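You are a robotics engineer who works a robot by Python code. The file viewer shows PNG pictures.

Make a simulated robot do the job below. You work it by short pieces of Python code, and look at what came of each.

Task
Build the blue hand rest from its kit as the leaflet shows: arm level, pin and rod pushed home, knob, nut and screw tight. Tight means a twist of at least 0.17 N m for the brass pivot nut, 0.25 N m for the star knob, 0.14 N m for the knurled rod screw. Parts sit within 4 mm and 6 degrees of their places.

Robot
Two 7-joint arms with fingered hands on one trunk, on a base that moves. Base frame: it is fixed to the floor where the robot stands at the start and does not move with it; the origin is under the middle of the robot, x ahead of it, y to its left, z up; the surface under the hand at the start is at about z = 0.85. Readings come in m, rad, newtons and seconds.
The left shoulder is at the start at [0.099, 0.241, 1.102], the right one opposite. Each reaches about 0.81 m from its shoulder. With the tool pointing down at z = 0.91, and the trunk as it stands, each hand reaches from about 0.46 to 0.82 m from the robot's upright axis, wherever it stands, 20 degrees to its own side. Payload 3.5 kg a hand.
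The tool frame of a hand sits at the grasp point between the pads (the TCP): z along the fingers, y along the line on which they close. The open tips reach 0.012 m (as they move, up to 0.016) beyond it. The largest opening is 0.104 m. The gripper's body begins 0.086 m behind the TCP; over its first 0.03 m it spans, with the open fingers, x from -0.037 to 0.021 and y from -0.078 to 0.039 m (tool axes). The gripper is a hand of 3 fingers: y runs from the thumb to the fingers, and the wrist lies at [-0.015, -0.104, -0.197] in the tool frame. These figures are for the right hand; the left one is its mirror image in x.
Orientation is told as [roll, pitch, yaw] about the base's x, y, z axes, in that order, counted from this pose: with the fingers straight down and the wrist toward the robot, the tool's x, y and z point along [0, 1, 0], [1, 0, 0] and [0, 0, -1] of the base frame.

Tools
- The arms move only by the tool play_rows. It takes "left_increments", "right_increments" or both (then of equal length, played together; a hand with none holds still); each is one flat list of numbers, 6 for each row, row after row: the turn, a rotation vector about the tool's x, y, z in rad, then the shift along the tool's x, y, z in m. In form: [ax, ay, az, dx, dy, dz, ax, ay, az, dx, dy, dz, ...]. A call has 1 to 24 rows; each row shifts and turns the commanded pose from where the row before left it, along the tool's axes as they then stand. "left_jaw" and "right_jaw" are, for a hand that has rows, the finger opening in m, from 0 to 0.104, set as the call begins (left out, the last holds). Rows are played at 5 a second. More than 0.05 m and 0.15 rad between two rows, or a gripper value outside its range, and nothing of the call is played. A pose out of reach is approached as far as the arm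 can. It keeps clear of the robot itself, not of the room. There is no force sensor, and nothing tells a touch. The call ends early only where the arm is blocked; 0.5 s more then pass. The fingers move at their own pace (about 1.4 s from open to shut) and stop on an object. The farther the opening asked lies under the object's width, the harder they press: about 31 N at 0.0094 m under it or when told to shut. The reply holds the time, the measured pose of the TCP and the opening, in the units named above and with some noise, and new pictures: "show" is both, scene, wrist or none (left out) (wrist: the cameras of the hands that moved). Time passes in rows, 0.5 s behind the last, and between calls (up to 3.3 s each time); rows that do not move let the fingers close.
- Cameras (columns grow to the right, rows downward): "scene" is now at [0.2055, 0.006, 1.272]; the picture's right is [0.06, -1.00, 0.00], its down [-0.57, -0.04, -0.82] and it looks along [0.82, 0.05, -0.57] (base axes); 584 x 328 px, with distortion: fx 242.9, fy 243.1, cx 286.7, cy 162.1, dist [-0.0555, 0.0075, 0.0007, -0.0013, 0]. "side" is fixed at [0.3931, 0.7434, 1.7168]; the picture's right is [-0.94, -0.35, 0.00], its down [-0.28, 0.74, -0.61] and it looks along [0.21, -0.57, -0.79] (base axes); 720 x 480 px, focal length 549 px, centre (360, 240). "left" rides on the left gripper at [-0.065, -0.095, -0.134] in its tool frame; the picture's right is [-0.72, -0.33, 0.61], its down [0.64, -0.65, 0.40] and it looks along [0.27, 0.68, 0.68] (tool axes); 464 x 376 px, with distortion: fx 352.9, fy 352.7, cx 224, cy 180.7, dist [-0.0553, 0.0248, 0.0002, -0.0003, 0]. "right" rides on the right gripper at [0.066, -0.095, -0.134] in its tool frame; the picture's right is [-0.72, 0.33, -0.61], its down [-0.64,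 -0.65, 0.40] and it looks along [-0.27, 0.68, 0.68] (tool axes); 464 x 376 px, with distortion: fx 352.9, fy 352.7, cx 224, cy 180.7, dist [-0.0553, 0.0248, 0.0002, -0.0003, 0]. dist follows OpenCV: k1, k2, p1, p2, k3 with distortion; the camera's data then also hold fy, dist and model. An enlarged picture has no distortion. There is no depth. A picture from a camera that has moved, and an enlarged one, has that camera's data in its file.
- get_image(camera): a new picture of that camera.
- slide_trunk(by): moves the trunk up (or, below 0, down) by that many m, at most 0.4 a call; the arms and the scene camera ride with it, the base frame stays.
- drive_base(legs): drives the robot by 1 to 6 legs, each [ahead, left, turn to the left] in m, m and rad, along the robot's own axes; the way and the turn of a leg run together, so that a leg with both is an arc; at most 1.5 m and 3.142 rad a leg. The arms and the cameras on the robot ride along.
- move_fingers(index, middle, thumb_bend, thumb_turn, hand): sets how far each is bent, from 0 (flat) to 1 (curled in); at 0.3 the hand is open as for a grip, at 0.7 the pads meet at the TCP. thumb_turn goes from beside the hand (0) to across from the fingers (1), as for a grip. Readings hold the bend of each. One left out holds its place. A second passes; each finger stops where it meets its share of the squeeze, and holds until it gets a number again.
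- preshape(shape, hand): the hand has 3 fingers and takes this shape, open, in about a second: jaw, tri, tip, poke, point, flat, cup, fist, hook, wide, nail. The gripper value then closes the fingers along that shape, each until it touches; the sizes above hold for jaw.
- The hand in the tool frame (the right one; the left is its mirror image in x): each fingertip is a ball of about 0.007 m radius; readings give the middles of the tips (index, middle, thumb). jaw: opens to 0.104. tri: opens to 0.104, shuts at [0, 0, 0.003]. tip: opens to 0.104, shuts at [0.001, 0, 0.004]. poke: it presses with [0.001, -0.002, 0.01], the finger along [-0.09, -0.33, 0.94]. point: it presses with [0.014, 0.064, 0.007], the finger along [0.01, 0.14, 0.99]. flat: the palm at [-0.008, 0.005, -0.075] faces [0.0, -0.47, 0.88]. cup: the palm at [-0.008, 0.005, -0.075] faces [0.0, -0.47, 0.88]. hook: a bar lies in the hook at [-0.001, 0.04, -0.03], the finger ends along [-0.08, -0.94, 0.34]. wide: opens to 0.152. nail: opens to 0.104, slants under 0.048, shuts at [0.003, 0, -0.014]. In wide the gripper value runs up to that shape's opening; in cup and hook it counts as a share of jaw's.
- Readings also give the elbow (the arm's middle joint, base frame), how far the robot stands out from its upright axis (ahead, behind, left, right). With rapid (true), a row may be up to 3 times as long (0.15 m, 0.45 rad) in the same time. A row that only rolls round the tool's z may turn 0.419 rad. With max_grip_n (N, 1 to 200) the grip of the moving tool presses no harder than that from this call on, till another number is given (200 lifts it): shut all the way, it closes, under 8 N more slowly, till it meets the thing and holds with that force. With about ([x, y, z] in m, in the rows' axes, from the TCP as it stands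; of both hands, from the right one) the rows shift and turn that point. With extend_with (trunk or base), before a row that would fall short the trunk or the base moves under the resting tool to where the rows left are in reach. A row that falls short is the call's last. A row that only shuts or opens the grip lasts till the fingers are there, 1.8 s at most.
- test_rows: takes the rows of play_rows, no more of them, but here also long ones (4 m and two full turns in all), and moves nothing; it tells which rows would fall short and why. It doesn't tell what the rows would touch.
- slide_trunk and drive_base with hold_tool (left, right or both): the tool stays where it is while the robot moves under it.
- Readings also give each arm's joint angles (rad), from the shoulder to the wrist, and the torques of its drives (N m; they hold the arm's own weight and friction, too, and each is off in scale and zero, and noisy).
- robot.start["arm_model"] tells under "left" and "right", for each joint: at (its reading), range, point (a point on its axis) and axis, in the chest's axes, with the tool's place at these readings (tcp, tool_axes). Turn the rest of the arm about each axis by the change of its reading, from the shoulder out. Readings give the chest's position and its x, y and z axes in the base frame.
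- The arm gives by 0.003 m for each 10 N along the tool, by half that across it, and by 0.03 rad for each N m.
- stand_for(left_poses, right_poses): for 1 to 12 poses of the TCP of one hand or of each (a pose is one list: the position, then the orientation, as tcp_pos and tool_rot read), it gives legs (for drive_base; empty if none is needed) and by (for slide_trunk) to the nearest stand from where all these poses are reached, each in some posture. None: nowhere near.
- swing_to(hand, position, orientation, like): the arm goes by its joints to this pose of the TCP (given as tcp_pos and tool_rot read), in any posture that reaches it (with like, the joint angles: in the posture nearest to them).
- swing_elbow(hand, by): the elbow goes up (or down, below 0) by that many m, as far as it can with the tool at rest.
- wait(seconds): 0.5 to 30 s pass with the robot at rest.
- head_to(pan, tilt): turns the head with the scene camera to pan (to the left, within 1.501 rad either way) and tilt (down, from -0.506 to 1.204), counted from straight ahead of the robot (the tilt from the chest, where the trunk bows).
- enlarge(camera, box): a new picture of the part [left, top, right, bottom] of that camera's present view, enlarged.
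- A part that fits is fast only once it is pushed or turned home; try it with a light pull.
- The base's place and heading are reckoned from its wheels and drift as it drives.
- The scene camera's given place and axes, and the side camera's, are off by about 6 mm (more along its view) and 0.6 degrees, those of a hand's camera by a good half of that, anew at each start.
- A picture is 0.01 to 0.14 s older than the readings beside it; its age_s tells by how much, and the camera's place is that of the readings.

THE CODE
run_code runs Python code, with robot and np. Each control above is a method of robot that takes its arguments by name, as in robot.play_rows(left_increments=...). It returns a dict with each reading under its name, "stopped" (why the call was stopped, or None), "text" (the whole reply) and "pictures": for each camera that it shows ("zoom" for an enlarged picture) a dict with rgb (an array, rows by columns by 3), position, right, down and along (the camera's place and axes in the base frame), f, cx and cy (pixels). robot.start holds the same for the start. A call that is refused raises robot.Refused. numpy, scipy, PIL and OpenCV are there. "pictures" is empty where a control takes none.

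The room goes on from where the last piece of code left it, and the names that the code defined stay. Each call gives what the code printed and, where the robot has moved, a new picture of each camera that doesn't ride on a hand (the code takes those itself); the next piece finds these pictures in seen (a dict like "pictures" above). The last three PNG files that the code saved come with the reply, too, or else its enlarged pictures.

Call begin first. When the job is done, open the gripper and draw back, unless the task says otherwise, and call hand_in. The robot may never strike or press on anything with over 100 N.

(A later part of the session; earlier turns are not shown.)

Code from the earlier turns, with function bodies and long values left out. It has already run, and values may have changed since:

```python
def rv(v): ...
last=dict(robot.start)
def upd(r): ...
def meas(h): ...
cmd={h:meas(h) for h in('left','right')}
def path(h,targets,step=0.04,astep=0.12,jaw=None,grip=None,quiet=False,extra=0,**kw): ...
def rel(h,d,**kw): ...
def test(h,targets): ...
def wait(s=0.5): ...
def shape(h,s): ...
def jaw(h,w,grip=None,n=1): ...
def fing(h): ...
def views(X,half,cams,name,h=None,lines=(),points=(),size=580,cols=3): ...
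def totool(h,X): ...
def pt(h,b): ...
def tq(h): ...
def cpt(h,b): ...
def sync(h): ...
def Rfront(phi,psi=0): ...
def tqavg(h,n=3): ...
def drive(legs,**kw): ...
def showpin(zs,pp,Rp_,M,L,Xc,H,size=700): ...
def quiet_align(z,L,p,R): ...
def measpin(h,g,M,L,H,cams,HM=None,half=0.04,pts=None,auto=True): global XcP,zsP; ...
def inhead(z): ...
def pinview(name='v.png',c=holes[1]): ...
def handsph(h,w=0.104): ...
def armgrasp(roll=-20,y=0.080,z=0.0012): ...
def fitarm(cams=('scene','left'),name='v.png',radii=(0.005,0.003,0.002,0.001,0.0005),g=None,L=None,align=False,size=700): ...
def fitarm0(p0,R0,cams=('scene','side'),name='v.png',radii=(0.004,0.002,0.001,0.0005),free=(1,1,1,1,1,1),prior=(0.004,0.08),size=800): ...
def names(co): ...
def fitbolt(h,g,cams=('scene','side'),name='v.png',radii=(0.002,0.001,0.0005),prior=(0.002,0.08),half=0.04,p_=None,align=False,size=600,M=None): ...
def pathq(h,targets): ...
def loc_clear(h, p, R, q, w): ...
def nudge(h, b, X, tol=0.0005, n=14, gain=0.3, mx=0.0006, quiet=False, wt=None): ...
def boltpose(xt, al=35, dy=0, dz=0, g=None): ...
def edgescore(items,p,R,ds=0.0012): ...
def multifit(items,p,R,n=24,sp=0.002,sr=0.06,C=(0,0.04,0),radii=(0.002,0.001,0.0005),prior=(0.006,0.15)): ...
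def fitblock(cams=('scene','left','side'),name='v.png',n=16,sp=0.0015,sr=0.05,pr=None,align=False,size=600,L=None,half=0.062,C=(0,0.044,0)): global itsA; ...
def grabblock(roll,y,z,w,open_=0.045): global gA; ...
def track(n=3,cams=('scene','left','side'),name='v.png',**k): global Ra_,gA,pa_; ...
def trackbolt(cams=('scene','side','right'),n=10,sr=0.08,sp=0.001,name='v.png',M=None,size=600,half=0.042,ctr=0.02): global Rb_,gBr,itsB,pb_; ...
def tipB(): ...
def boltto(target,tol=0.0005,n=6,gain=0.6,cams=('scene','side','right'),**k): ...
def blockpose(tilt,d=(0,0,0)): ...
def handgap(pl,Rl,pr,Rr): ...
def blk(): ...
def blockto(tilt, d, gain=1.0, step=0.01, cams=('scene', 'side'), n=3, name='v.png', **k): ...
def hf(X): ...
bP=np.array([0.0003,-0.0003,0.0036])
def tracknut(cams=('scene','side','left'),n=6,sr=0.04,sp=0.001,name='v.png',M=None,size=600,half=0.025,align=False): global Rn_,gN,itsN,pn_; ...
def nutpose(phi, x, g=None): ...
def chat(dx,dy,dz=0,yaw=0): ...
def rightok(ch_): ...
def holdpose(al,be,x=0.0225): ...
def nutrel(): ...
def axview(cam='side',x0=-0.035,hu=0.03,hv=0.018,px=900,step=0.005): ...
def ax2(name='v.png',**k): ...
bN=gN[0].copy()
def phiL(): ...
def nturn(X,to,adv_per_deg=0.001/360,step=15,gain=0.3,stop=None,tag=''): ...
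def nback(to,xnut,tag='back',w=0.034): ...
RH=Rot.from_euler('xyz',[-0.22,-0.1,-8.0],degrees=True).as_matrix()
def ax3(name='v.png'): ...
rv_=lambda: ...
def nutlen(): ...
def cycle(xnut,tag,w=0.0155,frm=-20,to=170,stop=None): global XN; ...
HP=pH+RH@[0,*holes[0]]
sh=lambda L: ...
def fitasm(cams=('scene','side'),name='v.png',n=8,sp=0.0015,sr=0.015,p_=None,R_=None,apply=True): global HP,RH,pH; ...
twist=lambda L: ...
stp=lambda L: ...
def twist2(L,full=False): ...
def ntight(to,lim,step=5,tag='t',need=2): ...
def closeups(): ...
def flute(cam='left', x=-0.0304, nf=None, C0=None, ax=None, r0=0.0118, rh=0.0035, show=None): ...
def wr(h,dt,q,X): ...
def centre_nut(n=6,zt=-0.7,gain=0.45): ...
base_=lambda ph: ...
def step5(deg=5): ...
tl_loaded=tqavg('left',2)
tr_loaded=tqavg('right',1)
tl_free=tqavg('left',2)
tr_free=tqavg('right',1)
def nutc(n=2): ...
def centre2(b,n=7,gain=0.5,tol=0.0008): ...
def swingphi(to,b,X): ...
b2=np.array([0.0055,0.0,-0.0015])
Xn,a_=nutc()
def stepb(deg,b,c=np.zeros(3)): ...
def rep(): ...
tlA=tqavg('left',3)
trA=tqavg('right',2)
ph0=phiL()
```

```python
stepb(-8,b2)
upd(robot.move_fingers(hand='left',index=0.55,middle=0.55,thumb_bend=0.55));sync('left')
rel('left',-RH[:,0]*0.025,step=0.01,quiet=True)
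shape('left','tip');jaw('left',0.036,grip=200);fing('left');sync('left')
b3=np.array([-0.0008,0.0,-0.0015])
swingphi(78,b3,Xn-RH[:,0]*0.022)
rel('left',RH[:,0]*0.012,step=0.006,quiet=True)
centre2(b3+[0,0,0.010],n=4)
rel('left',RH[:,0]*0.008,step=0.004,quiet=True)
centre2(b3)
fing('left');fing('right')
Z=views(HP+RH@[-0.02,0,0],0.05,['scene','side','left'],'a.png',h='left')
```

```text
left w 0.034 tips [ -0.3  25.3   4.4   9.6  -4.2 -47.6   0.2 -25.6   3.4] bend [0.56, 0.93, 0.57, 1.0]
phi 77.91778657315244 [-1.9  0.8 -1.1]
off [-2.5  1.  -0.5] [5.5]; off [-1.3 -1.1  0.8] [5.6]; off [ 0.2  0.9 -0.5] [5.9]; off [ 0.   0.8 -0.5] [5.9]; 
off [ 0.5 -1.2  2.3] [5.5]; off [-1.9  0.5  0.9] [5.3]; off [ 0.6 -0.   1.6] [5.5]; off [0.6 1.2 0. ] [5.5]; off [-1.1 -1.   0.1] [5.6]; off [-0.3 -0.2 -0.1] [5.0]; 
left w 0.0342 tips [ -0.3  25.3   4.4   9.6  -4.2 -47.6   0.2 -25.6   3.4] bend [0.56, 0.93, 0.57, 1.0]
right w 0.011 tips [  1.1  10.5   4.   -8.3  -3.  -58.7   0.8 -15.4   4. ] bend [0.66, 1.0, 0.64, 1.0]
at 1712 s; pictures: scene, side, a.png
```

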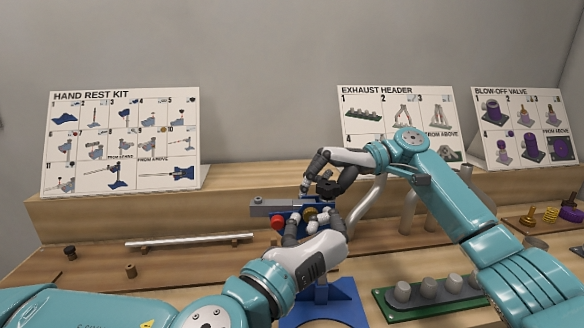

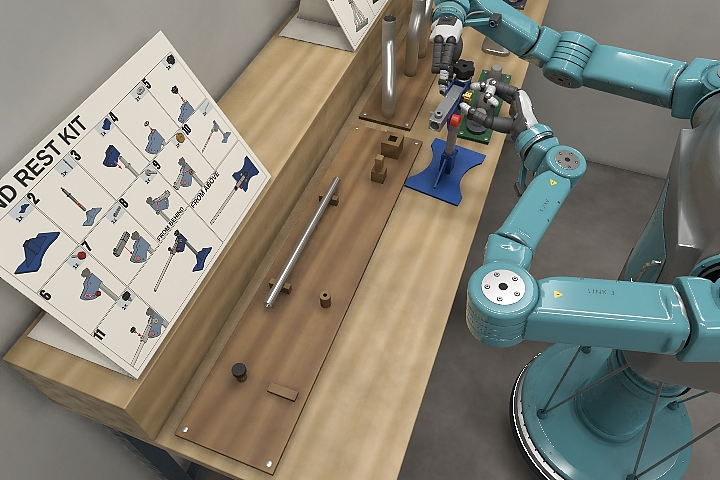

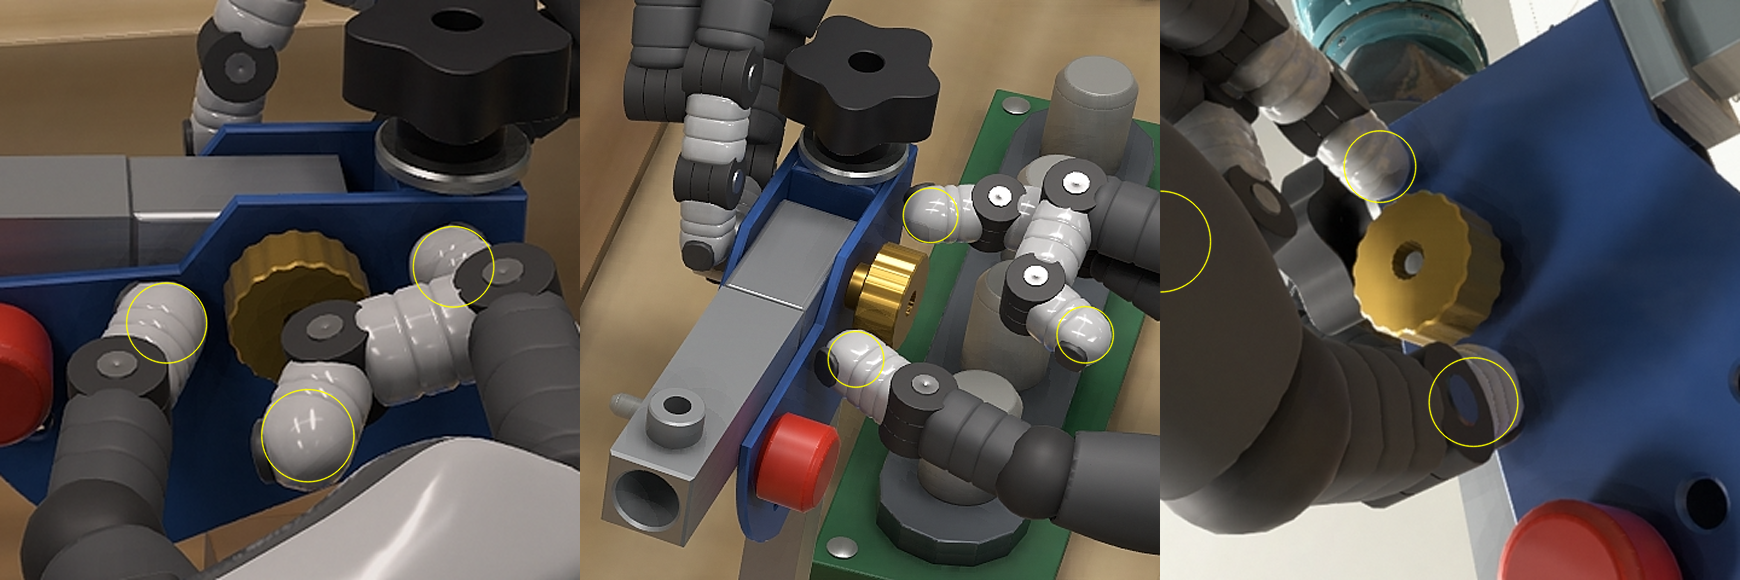

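```python
Xn,a_=nutc();print('nut',a_,totool('left',Xn)*1000)
stepb(2,b3)
tlA=tqavg('left',3);trA=tqavg('right',2);ph0=phiL();print(tlA.round(2))
def rep():
    t_=tq('left');w=wr('left',t_-tlA-(base_(phiL())-base_(ph0)),last['left_joint angles'],Xn)
    f=np.array(last['left_fingertips'])*1000;wr_=wr('right',tq('right')-trA,last['right_joint angles'],HP+RH@[0.022,0,0])
    fl=flute(nf=18)
    print(round(phiL()),'twist %.2f'%w[3],'F',w[:3].round(1),'t7 %.2f'%t_[6],'R %.2f'%wr_[3],wr_[:3].round(1),'idx',f[0].round(1),'th',f[2].round(1),'nut',fl[1:3],(totool('left',HP+RH@[-0.0304,fl[3][0]/1000,fl[3][1]/1000])*1000).round(1),'dev',((pt('left',b3)-cpt('left',b3))@RH*1000).round(1))
    return w,f
rep()
jaw('left',0.0,grip=24);rep()
wait(0.5);rep()
for i in range(3):
    stepb(1,b3,-meas('left')[1][:,0]*0.0015);w,f=rep()
Z=views(HP+RH@[-0.02,0,0],0.04,['scene','side','left'],'a.png',h='left')
```

```text
nut [5.0, 5.0] [-1.1142 -0.2139 -1.5873]
[12.18 -1.44  5.14  1.2  -0.72  0.09 -0.03]
80 twist 0.01 F [0.1 0.1 0. ] t7 -0.04 R -0.01 [0.  0.  0.1] idx [-0.3 25.3  4.4] th [  0.2 -25.6   3.4] nut (12.2, 19) [ 0.3 -0.7 -1.6] dev [-0.1 -0.1  0.8]
80 twist 0.00 F [-1.2  1.2 -3.8] t7 0.08 R -0.14 [ 0.4 -0.3  0. ] idx [-1.7 14.6  4.4] th [  4.4 -17.    2.1] nut (6.7, 110) [-3.  -1.8 -2.9] dev [ 1.2 -0.6  3.2]
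80 twist -0.02 F [ 0.4  0.1 -3.6] t7 0.10 R 0.01 [ 0.1 -0.7 -0.2] idx [ 0.3 14.2  3.6] th [  2.7 -17.1   2.3] nut (3.9, 66) [-3.1  0.3 -2.8] dev [ 1.1 -0.5  3.1]
81 twist -0.06 F [-0.9  0.1 -5.4] t7 0.20 R -0.05 [0.4 0.3 0.1] idx [-0.2 13.2  4.5] th [  2.7 -17.1   2.3] nut (5.9, 87) [-4.  -1.9 -2.7] dev [ 1.  -0.1  4.7]
82 twist -0.09 F [-0.2 -1.1 -7.7] t7 0.32 R 0.05 [ 0.2 -0.1  0.3] idx [-1.9 13.5  3.8] th [  1.2 -16.9   2.4] nut (5.9, 89) [-2.4  0.6 -1.2] dev [-0.5  1.6  6.1]
83 twist -0.02 F [  0.6  -1.5 -11.3] t7 0.37 R -0.03 [-0.6  0.5  0.8] idx [-1.9 13.5  3.8] th [  1.2 -16.9   2.4] nut (6.4, 75) [-3.1  1.3 -1.4] dev [-0.3  1.7  7.2]
at 1719 s; pictures: scene, side, a.png
```

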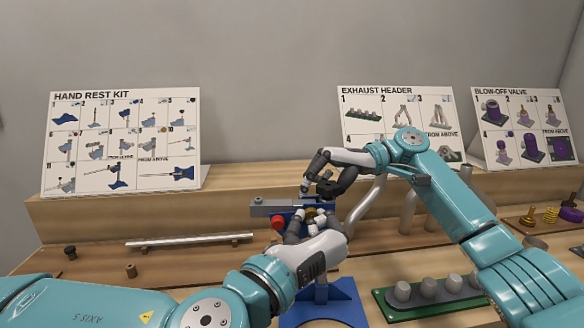

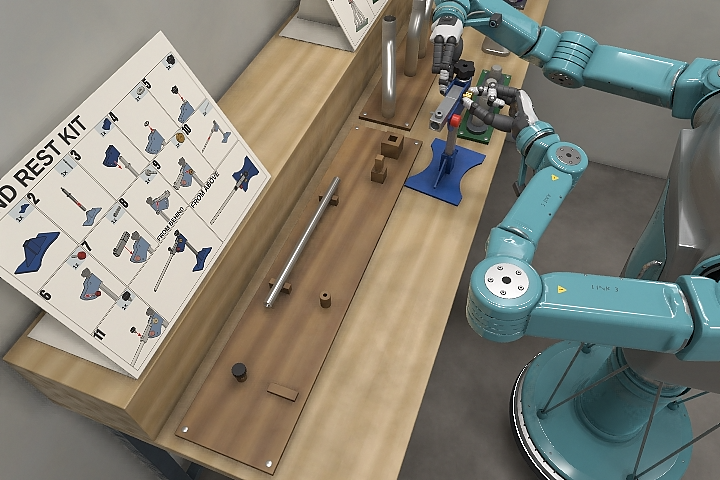

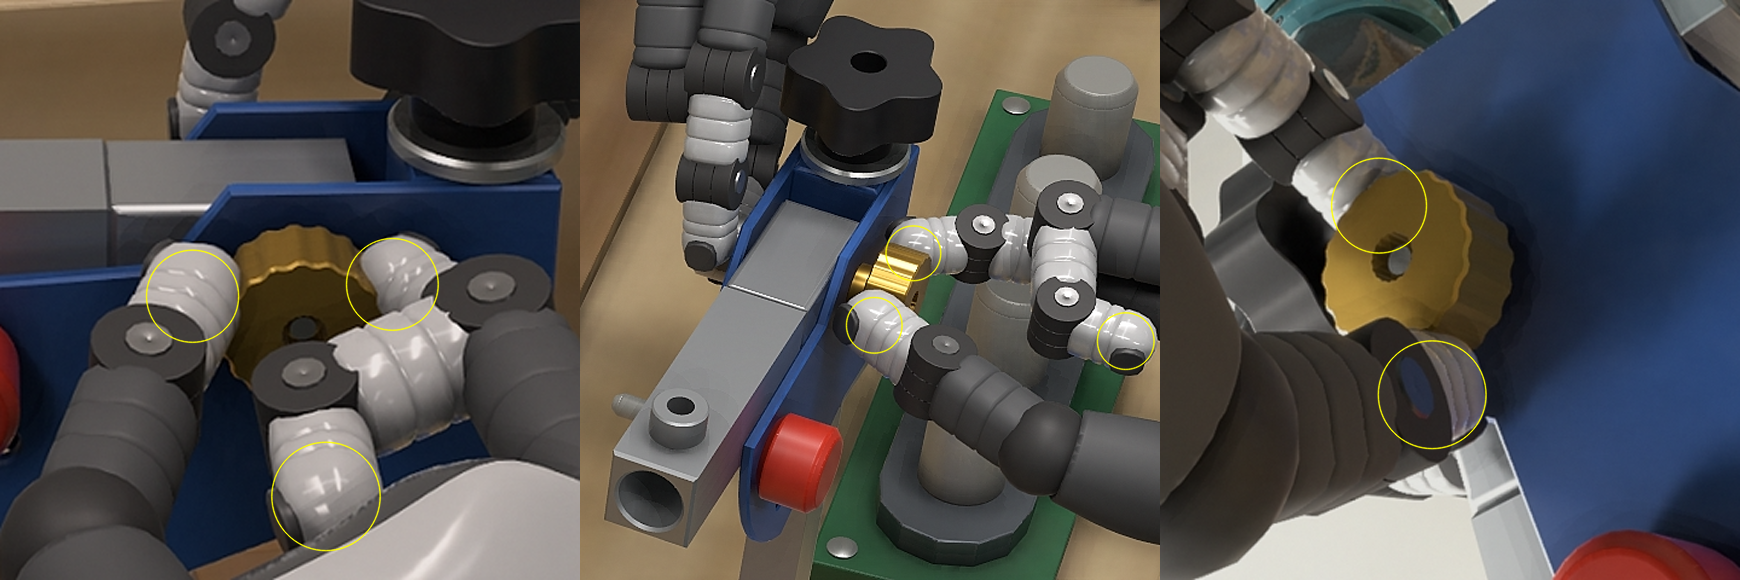

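```python
for i in range(6):
    stepb(3,b3);w,f=rep()
    if w[3]>0.3 or f[2,0]<-5: break
Z=views(HP+RH@[-0.02,0,0],0.04,['scene','side','left'],'a.png',h='left')
```

```text
86 twist -0.07 F [ -0.1  -1.6 -11. ] t7 0.42 R -0.01 [-0.2  0.2  1. ] idx [-0.3 13.6  3.7] th [  0.9 -17.4   3.2] nut (3.8, 59) [-4.   1.4 -1.3] dev [-0.5  1.7  7.3]
89 twist -0.16 F [ -0.   -1.5 -11.7] t7 0.50 R -0.03 [0.3 0.3 1.1] idx [-0.3 13.6  3.7] th [ -1.2 -16.9   2.6] nut (6.9, 97) [-3.9  1.7 -1.2] dev [-0.6  1.8  7.5]
92 twist -0.07 F [  0.3  -1.7 -12.7] t7 0.47 R -0.17 [-0.5  0.5  1.5] idx [-0.3 13.6  3.7] th [ -1.9 -17.1   3.5] nut (6.8, 79) [-4.6  0.9 -1.4] dev [-0.4  1.9  7.8]
95 twist -0.10 F [  0.7  -1.2 -11.9] t7 0.46 R -0.04 [-0.6 -0.1  1.4] idx [-0.3 13.6  3.7] th [ -3.  -16.5   2.8] nut (6.3, 81) [-4.6  2.6 -1.4] dev [-0.4  1.9  8.1]
98 twist -0.02 F [  0.4  -0.3 -12.7] t7 0.42 R -0.06 [-0.8  0.6  1.5] idx [-0.3 13.6  3.7] th [ -3.  -16.5   2.8] nut (6.3, 94) [-4.6  0.6 -1.7] dev [-0.1  1.1  8.9]
101 twist 0.02 F [  0.4  -0.1 -13. ] t7 0.41 R -0.02 [-1.  -0.2  1.3] idx [-0.3 13.6  3.7] th [ -3.  -16.5   2.8] nut (6.6, 96) [-5.2  1.  -1.6] dev [-0.2  0.9  8.9]
at 1724 s; pictures: scene, side, a.png
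```

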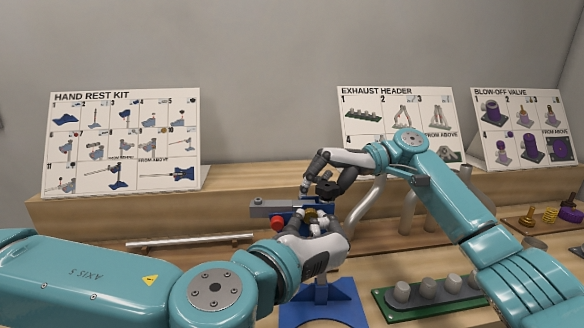

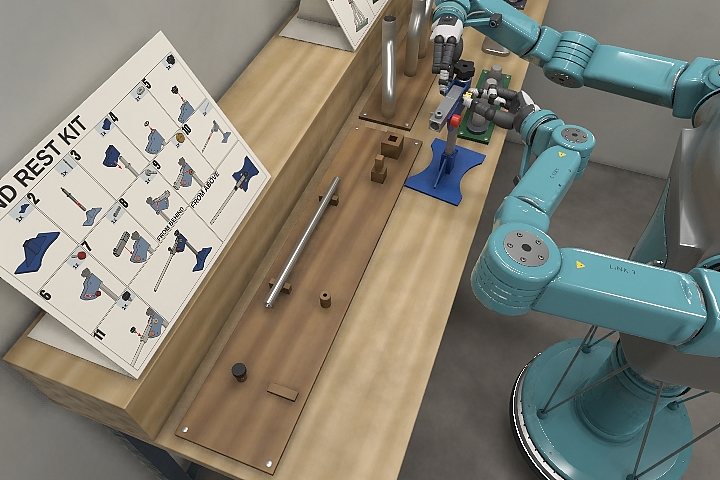

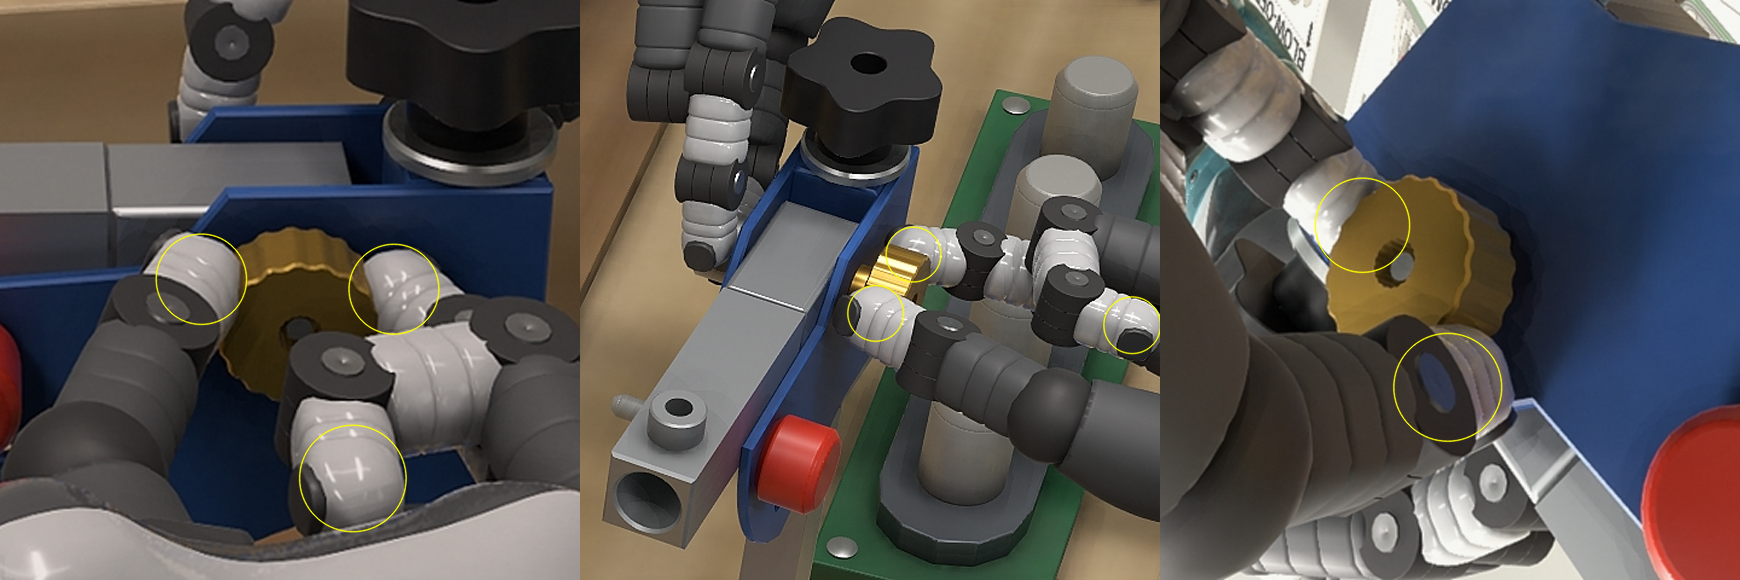

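```python
for i in range(7):
    c=RH@np.array([np.clip(-0.0002*w[0],-0.0005,0.0005),np.clip(-0.0003*w[1],-0.0006,0.0006),-0.0015])
    stepb(0.5,b3,c);w,f=rep()
    if w[2]<-26 or abs(w[1])>4 or abs(w[0])>4: break
Z=views(HP+RH@[-0.02,0,0],0.04,['scene','side','left'],'a.png',h='left')
```

```text
101 twist 0.07 F [  1.6  -1.9 -14.1] t7 0.41 R -0.01 [-0.2 -0.2  1.5] idx [-0.3 13.6  3.7] th [ -3.  -16.5   2.8] nut (6.6, 96) [-4.7  0.9 -1.4] dev [-0.3  0.7  9.9]
102 twist 0.04 F [  0.5  -0.4 -15. ] t7 0.46 R -0.10 [-0.9  0.   1.6] idx [-0.3 13.6  3.7] th [ -1.7 -17.6   3.4] nut (7.3, 98) [-4.6  0.  -0.2] dev [-1.2 -0.1 10.3]
102 twist 0.12 F [  0.1   0.  -16.9] t7 0.47 R -0.09 [-0.8 -0.1  1.9] idx [-0.3 13.6  3.7] th [ -0.9 -17.5   3.3] nut (8.2, 84) [-3.7  0.7 -1. ] dev [-0.3  0.5 11. ]
103 twist 0.06 F [-1.1 -0.7 -9.1] t7 0.24 R 0.05 [ 0.4 -0.   1.4] idx [-0.3 13.6  3.7] th [  3.1 -17.5   2.3] nut (7.4, 90) [ 1.4 -1.9 -1.2] dev [0.  0.1 7.4]
103 twist 0.04 F [ -1.3   0.  -10.7] t7 0.32 R 0.02 [ 0.4 -0.2  1. ] idx [-0.3 13.6  3.7] th [  2.8 -17.9   3. ] nut (12.3, 27) [ 2.7  0.7 -1. ] dev [-0.3  0.1  8.4]
104 twist 0.03 F [-1.2  0.6  7.8] t7 -0.33 R 0.12 [-1.7  1.2 -0.1] idx [-0.9 10.9  3.7] th [-5.  -5.7  2.2] nut (7.9, 26) [13.4 -3.9 -1.5] dev [-0.2  0.5 -0. ]
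104 twist 0.05 F [-0.8 -0.4  2.6] t7 -0.17 R -0.07 [-0.1  0.3  0.3] idx [-1.   9.6  3.4] th [-6.3  1.8 -0.2] nut (6.0, 67) [11.8 -3.4 -2. ] dev [0.  1.  1.7]
at 1730 s; pictures: scene, side, a.png
```

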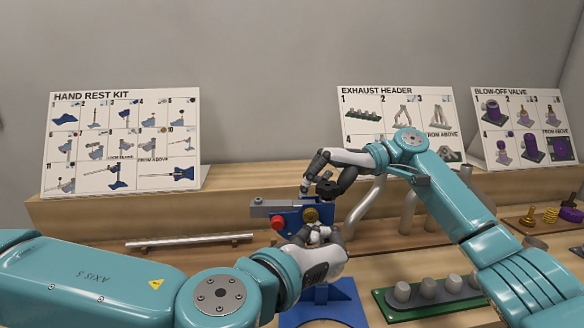

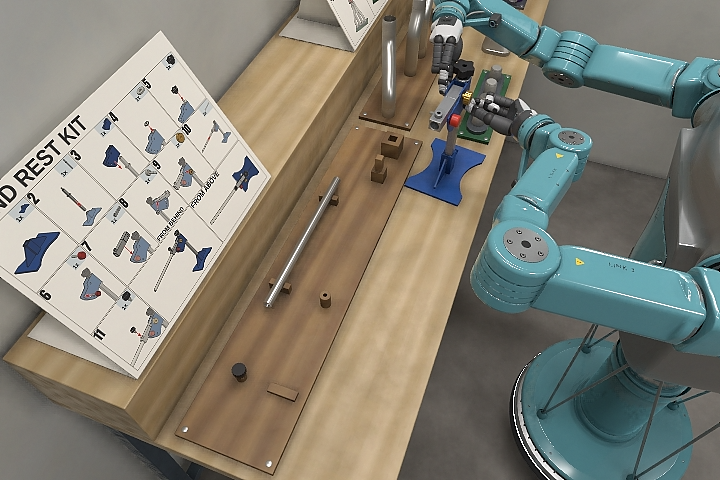

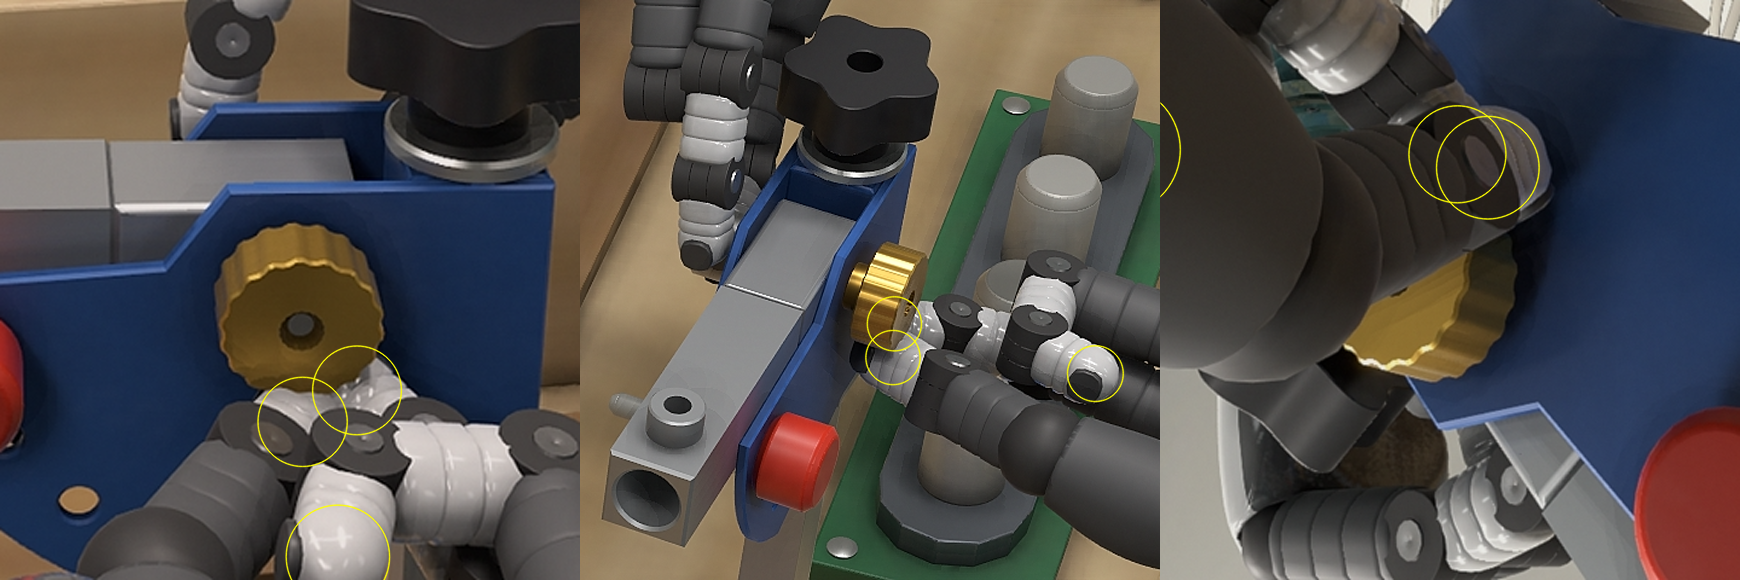

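```python
sync('left')
rel('left',[0,0,-0.004],quiet=True)
rel('left',-RH[:,0]*0.025,step=0.01,quiet=True)
shape('left','tri');jaw('left',0.034,grip=200);fing('left');sync('left')
b4=np.array([-0.0005,0.0,-0.0015])
swingphi(84,b4,Xn-RH[:,0]*0.024)
print(flute(nf=18),flute(nf=18));fing('right')
rel('left',RH[:,0]*0.013,step=0.006,quiet=True)
centre2(b4+[0,0,0.010],n=4)
rel('left',RH[:,0]*0.009,step=0.004,quiet=True)
centre2(b4)
fing('left');fing('right')
Z=views(HP+RH@[-0.02,0,0],0.05,['scene','side','left'],'a.png',h='left')
```

```text
left w 0.0343 tips [ -9.1  22.4   3.7   8.8  24.1   4.   -0.6 -24.1   3.4] bend [0.57, 0.57, 0.56, 1.0]
phi 84.0504755331409 [0.1 1.3 0.8]
(18, 6.8, 130, array([-2. , -0.6])) (18, 6.8, 129, array([-2. , -0.6]))
right w 0.0111 tips [  1.1  10.5   4.   -8.3  -3.  -58.7   0.8 -15.4   4. ] bend [0.66, 1.0, 0.64, 1.0]
off [-3.8 -0.8 -1.1] [6.3]; off [1.7 1.6 1.7] [6.4]; off [-1.6 -0.7  0.8] [6.5]; off [ 2.9 -0.6 -1.1] [6.9]; 
off [0.7 1.3 1.9] [7.2]; off [-1.1  0.3  1.5] [6.9]; off [-2.  -0.3 -0.2] [6.8]; off [-0.5 -1.8 -0.8] [6.5]; off [-0.5 -1.8 -0.7] [6.5]; off [3.4 0.9 0.9] [6.6]; off [0.5 2.3 0.9] [6.6]; 
left w 0.0337 tips [ -9.1  22.4   3.7   8.8  24.1   4.    0.3 -25.2   3.5] bend [0.57, 0.57, 0.57, 1.0]
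right w 0.0105 tips [  1.3  12.2   4.   -8.3  -3.  -58.7  -0.4 -13.5   2.8] bend [0.66, 1.0, 0.64, 1.0]
at 1748 s; pictures: scene, side, a.png
```

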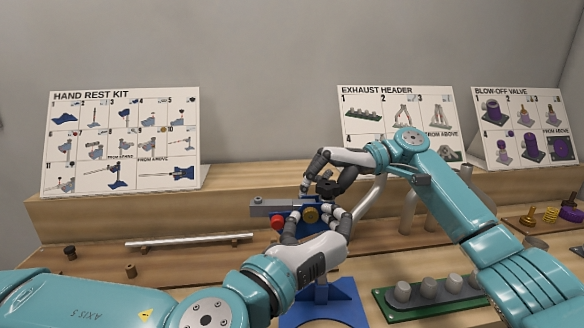

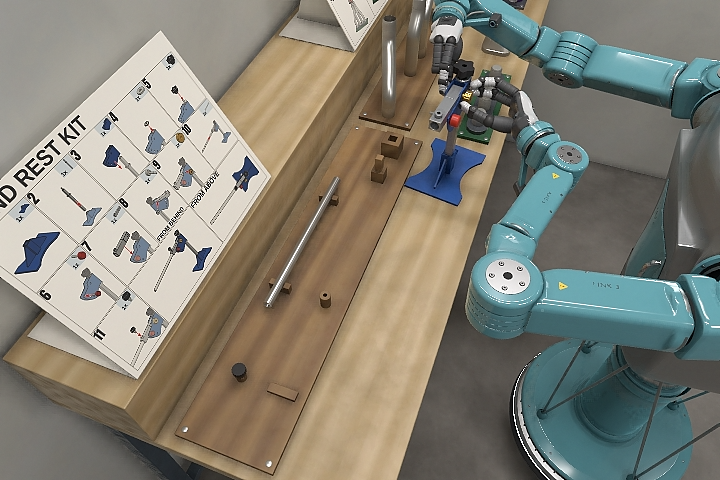

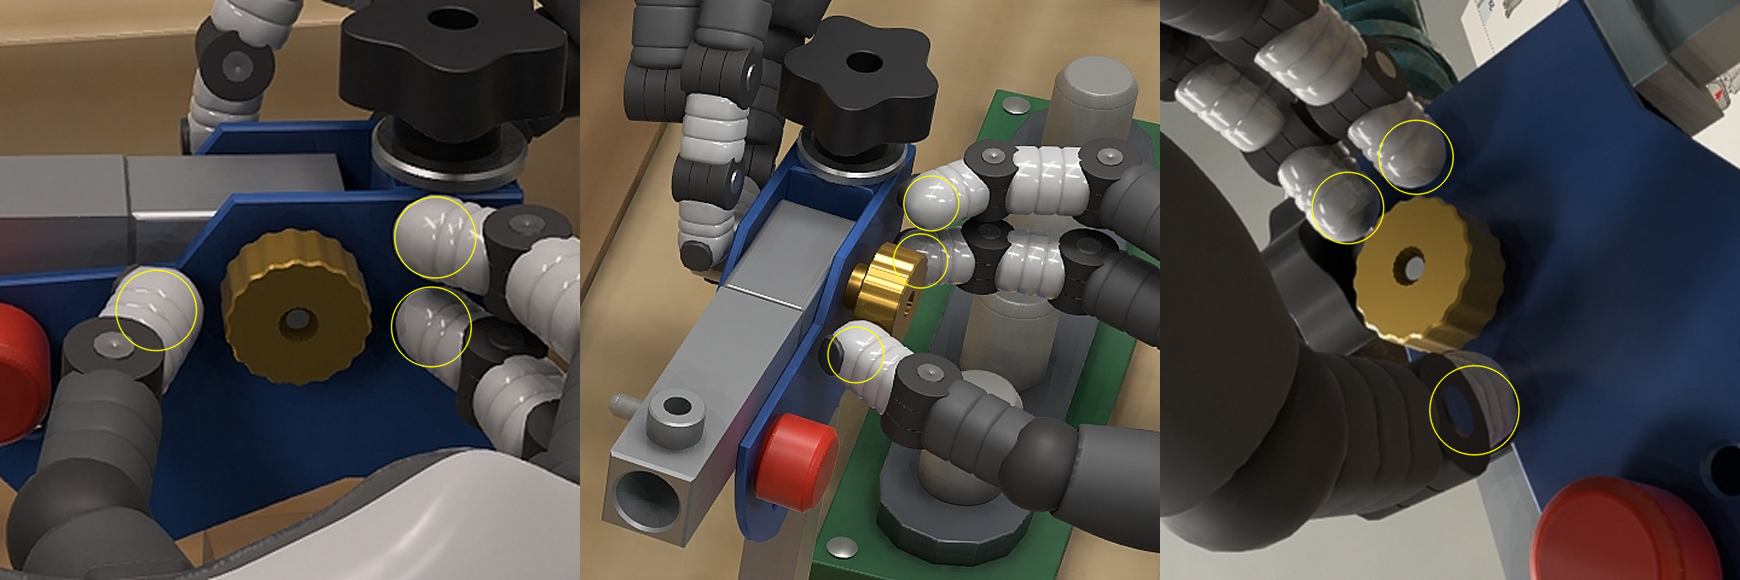

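```python
centre2(b4,n=3,gain=0.35)
Xn,a_=nutc();print('nut',a_,totool('left',Xn)*1000)
stepb(1,b4)
tlA=tqavg('left',2);trA=tqavg('right',2);ph0=phiL();print(tlA.round(2))
def rep():
    t_=tq('left');w=wr('left',t_-tlA-(base_(phiL())-base_(ph0)),last['left_joint angles'],Xn)
    f=np.array(last['left_fingertips'])*1000;wr_=wr('right',tq('right')-trA,last['right_joint angles'],HP+RH@[0.022,0,0])
    fl=flute(nf=18);c_=totool('left',Xn)*1000
    print(round(phiL()),'twist %.2f'%w[3],'F',w[:3].round(1),'t7 %.2f'%t_[6],'R %.2f'%wr_[3],wr_[:3].round(1),'tips',f[:,:2].ravel().round(1),'nut',fl[1:3],(totool('left',HP+RH@[-0.0304,fl[3][0]/1000,fl[3][1]/1000])*1000).round(1),c_.round(1),'dev',((pt('left',b4)-cpt('left',b4))@RH*1000).round(1))
    return w,f,c_
jaw('left',0.011,grip=200);w,f,c_=rep()
for i in range(9):
    c=RH@np.array([np.clip(-0.0002*w[0],-0.0005,0.0005),np.clip(-0.0003*w[1],-0.0008,0.0008),-0.0025])
    stepb(2.0 if f[2,0]>-2.5 else 0.3,b4,c);w,f,c_=rep()
    if w[2]<-27 or abs(w[1])>6 or abs(w[0])>5 or c_[0]>6.5: break
Z=views(HP+RH@[-0.02,0,0],0.04,['scene','side','left'],'a.png',h='left')
```

```text
off [-0.9  0.5 -0. ] [6.8]; off [-0.9  0.6  0. ] [6.8]; off [-1.2 -1.1 -0.5] [6.9]; 
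nut [6.8, 6.8] [-1.7126 -1.1145 -2.0699]
[12.11 -1.4   5.18  0.88 -0.73  0.08 -0.04]
85 twist 0.02 F [-0.8 -2.3 -1.5] t7 0.04 R -0.08 [0.7 2.4 0.3] tips [ -9.5  16.8  10.5  12.4   1.6 -13.8] nut (6.9, 23) [-1.4  3.  -1.3] [-1.9  1.2 -1.3] dev [0.1 2.9 2. ]
87 twist -0.01 F [ 0.5 -2.2 -4.6] t7 0.15 R -0.09 [0.1 2.3 0.7] tips [ -8.2  16.9  10.5  12.4   0.6 -15.2] nut (6.9, 96) [-0.8  2.9 -1. ] [-1.5  1.4 -1. ] dev [-0.4  2.3  4.2]
89 twist 0.03 F [-0.6 -0.6 -8.2] t7 0.22 R -0.07 [0.2 0.9 0.8] tips [ -8.2  16.9   8.1  12.7  -0.5 -14.7] nut (6.6, 95) [-0.7  4.  -1.3] [-1.3  1.2 -1.3] dev [0.1 1.4 6.5]
90 twist 0.03 F [ -1.1  -0.5 -13.5] t7 0.42 R -0.14 [-0.4  1.3  1.2] tips [ -6.9  17.1   8.1  12.7  -0.5 -14.7] nut (7.3, 48) [-1.1  3.4 -1.2] [-0.7  1.1 -1.2] dev [-0.1  1.1  8.5]
92 twist 0.07 F [  0.7  -1.1 -17.2] t7 0.51 R -0.06 [-0.6  0.8  1.4] tips [ -6.9  17.1   8.1  12.7  -0.5 -14.7] nut (7.6, 104) [-0.8  2.3 -1. ] [-0.8  1.6 -1. ] dev [-0.6  1.5 11.1]
94 twist 0.15 F [ -0.3  -0.3 -19.7] t7 0.54 R -0.06 [-0.6  0.4  1.8] tips [ -8.2  16.7   8.1  12.7  -0.5 -14.7] nut (9.6, 54) [-1.3  4.8 -0.8] [-0.6  1.7 -0.8] dev [-0.7  1.2 13.5]
96 twist 0.17 F [ -1.    0.4 -22.4] t7 0.63 R -0.07 [-0.7  0.2  2.1] tips [ -8.2  16.7   9.9  14.5  -0.5 -14.7] nut (8.6, 99) [ 2.7  3.8 -1.3] [ 1.7  2.9 -1.3] dev [-0.1  2.6 13.9]
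99 twist 0.04 F [-1.8  5.7  4.7] t7 -0.20 R 0.09 [-0.1 -1.4  1.1] tips [-7.9 10.3  7.6  9.8 -0.6  2.8] nut (5.3, 70) [19.4 -4.6 -1.7] [19.5 -4.  -1.7] dev [-0.  -1.2 -2.1]
at 1760 s; pictures: scene, side, a.png
```

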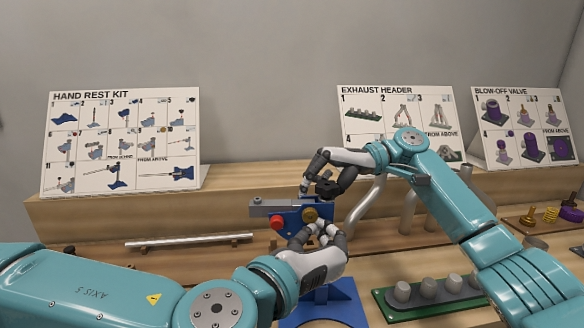

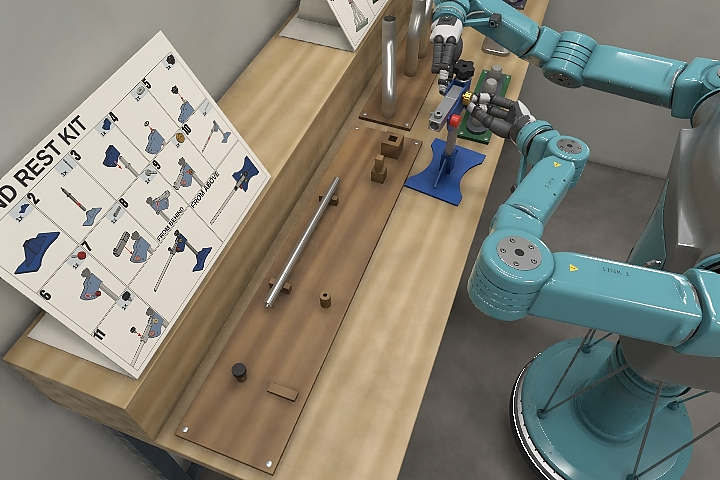

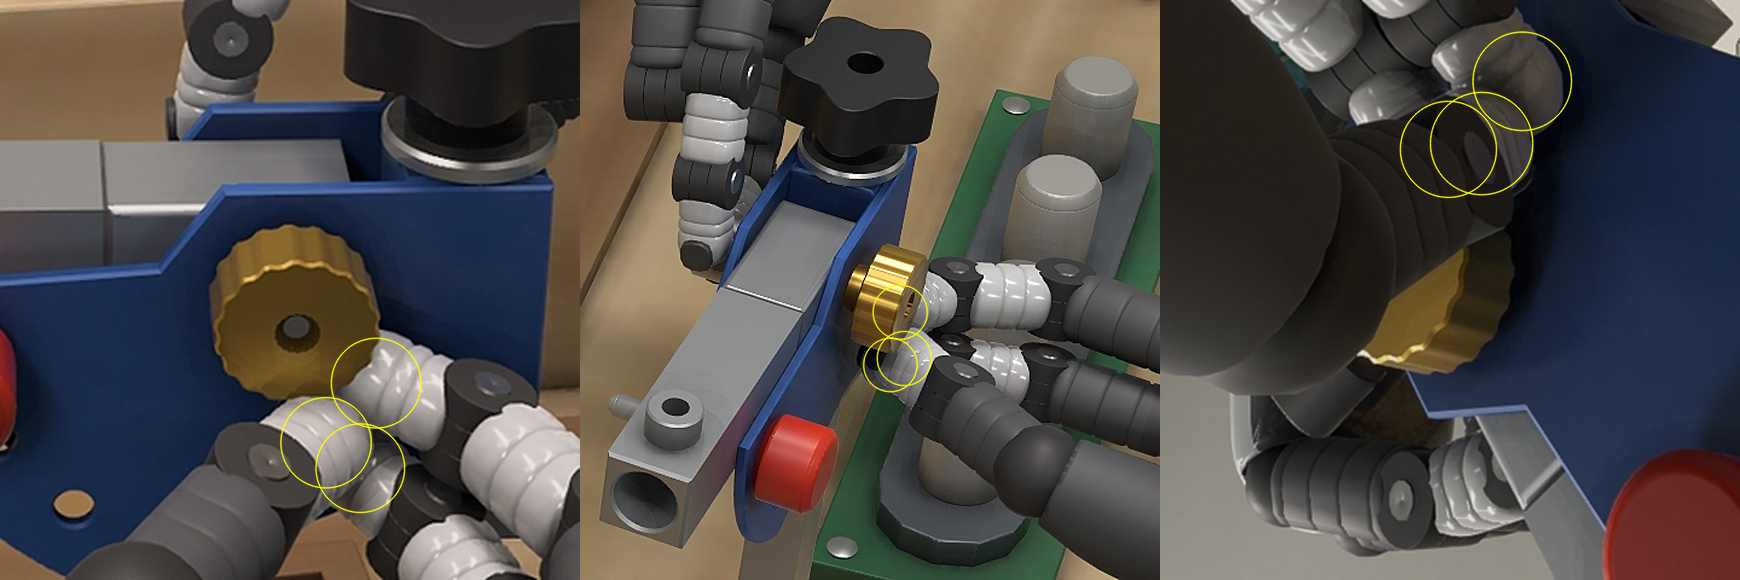

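```python
sync('left')
rel('left',[0,0,-0.004],quiet=True)
rel('left',-RH[:,0]*0.025,step=0.01,quiet=True)
jaw('left',0.034,grip=200);sync('left')
swingphi(84,b4,Xn-RH[:,0]*0.024)
print(flute(nf=18),flute(nf=18));fing('right')
Z=views(HP+RH@[-0.02,0,0],0.04,['scene','side','left'],'a.png',h='left')
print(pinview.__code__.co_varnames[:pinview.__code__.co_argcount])
```

```text
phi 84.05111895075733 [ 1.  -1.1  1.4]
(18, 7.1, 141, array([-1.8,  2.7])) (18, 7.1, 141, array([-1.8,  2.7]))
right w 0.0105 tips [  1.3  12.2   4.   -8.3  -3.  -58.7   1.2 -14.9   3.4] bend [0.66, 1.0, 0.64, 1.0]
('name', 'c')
at 1764 s; pictures: scene, side, a.png
```

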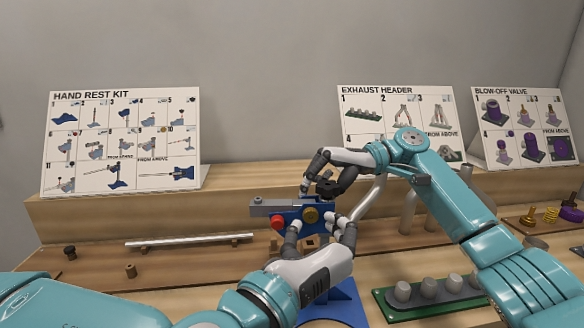

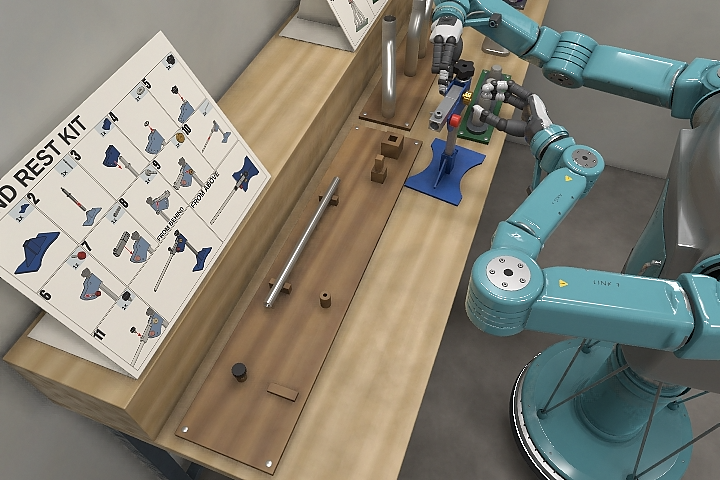

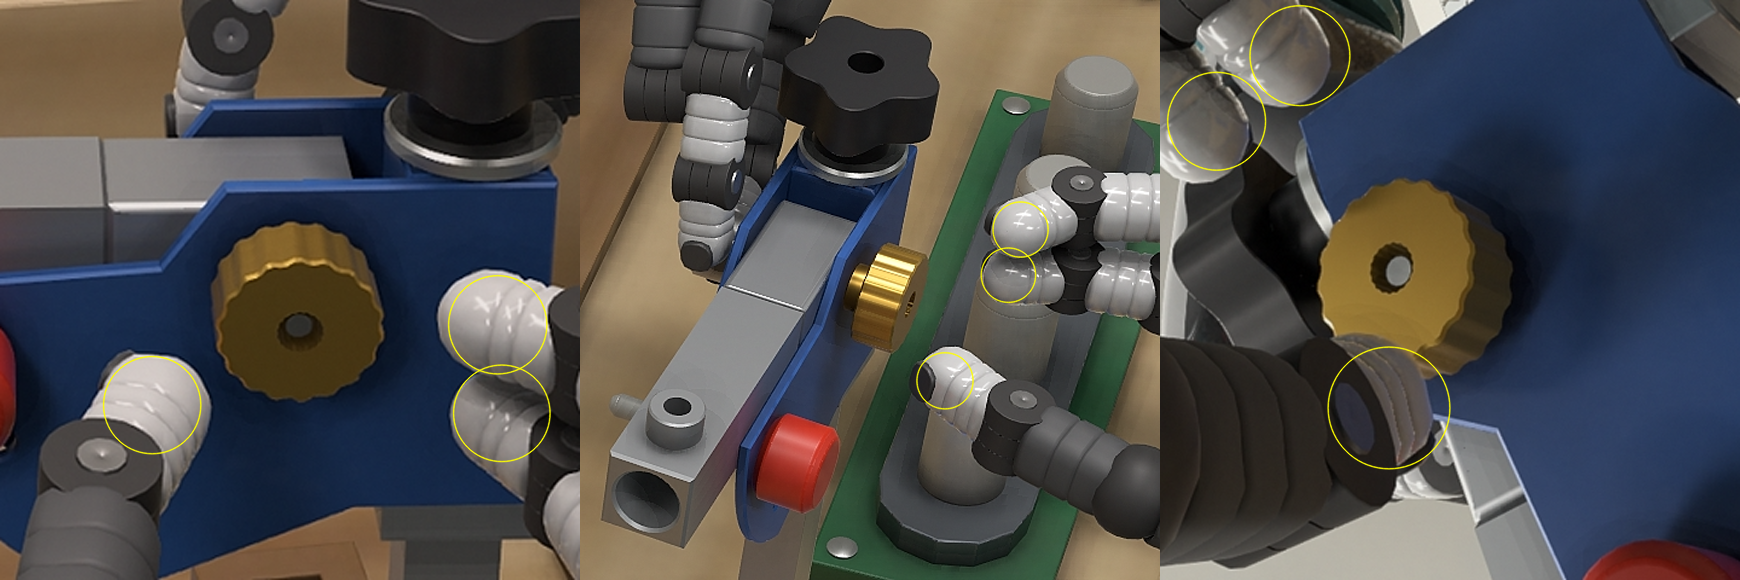

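```python
swingphi(22,b4,Xn-RH[:,0]*0.022)
rel('left',RH[:,0]*0.012,step=0.006,quiet=True)
b5=np.array([-0.001,0.001,-0.002])
centre2(b5+[0,0,0.010],n=3,gain=0.4)
rel('left',RH[:,0]*0.009,step=0.004,quiet=True)
jaw('left',0.030)
centre2(b5,n=5,gain=0.35,tol=0.001)
def brisk(deg,b=None,c=np.zeros(3),extra=0):
    b=b5 if b is None else b
    p,R=cmd['left'];Xc=cpt('left',b);n=int(np.ceil(abs(deg)/8));tg=[]
    for k in range(1,n+1):
        Q=rv(RH[:,0]*np.radians(deg)*k/n);tg.append((Xc+Q@(p-Xc)+c*k/n,Q@R))
    return path('left',tg,astep=0.149,quiet=True,extra=extra)
brisk(24);tb1=tq('left');tb2=tqavg('left',2);print('free',tb1.round(2),tb2.round(2),totool('left',nutc(1)[0])*1000)
brisk(-26);brisk(2)
centre2(b5,n=4,gain=0.35,tol=0.001)
Xn,a_=nutc();print('nut',a_,totool('left',Xn)*1000)
Z=views(HP+RH@[-0.02,0,0],0.04,['scene','side','left'],'a.png',h='left')
```

```text
phi 21.826972229759086 [-0.4 -1.9  0.3]
off [ 2.7 -0.9  1.9] [6.7]; off [ 0.2 -1.2 -0.2] [6.9]; off [ 0.3 -1.1 -0.2] [6.8]; 
off [ 0.7 -0.9  1.9] [7.3]; off [ 2. -0.  1.] [7.2]; off [0.5 0.6 0.5] [6.9]; 
free [12.18 -2.19  4.92  2.86 -0.57  0.04 -0.06] [11.46 -3.    4.53  2.46 -0.68  0.05  0.  ] [-1.2693  1.5321 -1.098 ]
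off [ 0.6 -0.  -0.1] [7.1]; 
nut [7.1, 7.1] [-0.382   0.9703 -2.1383]
at 1777 s; pictures: scene, side, a.png
```

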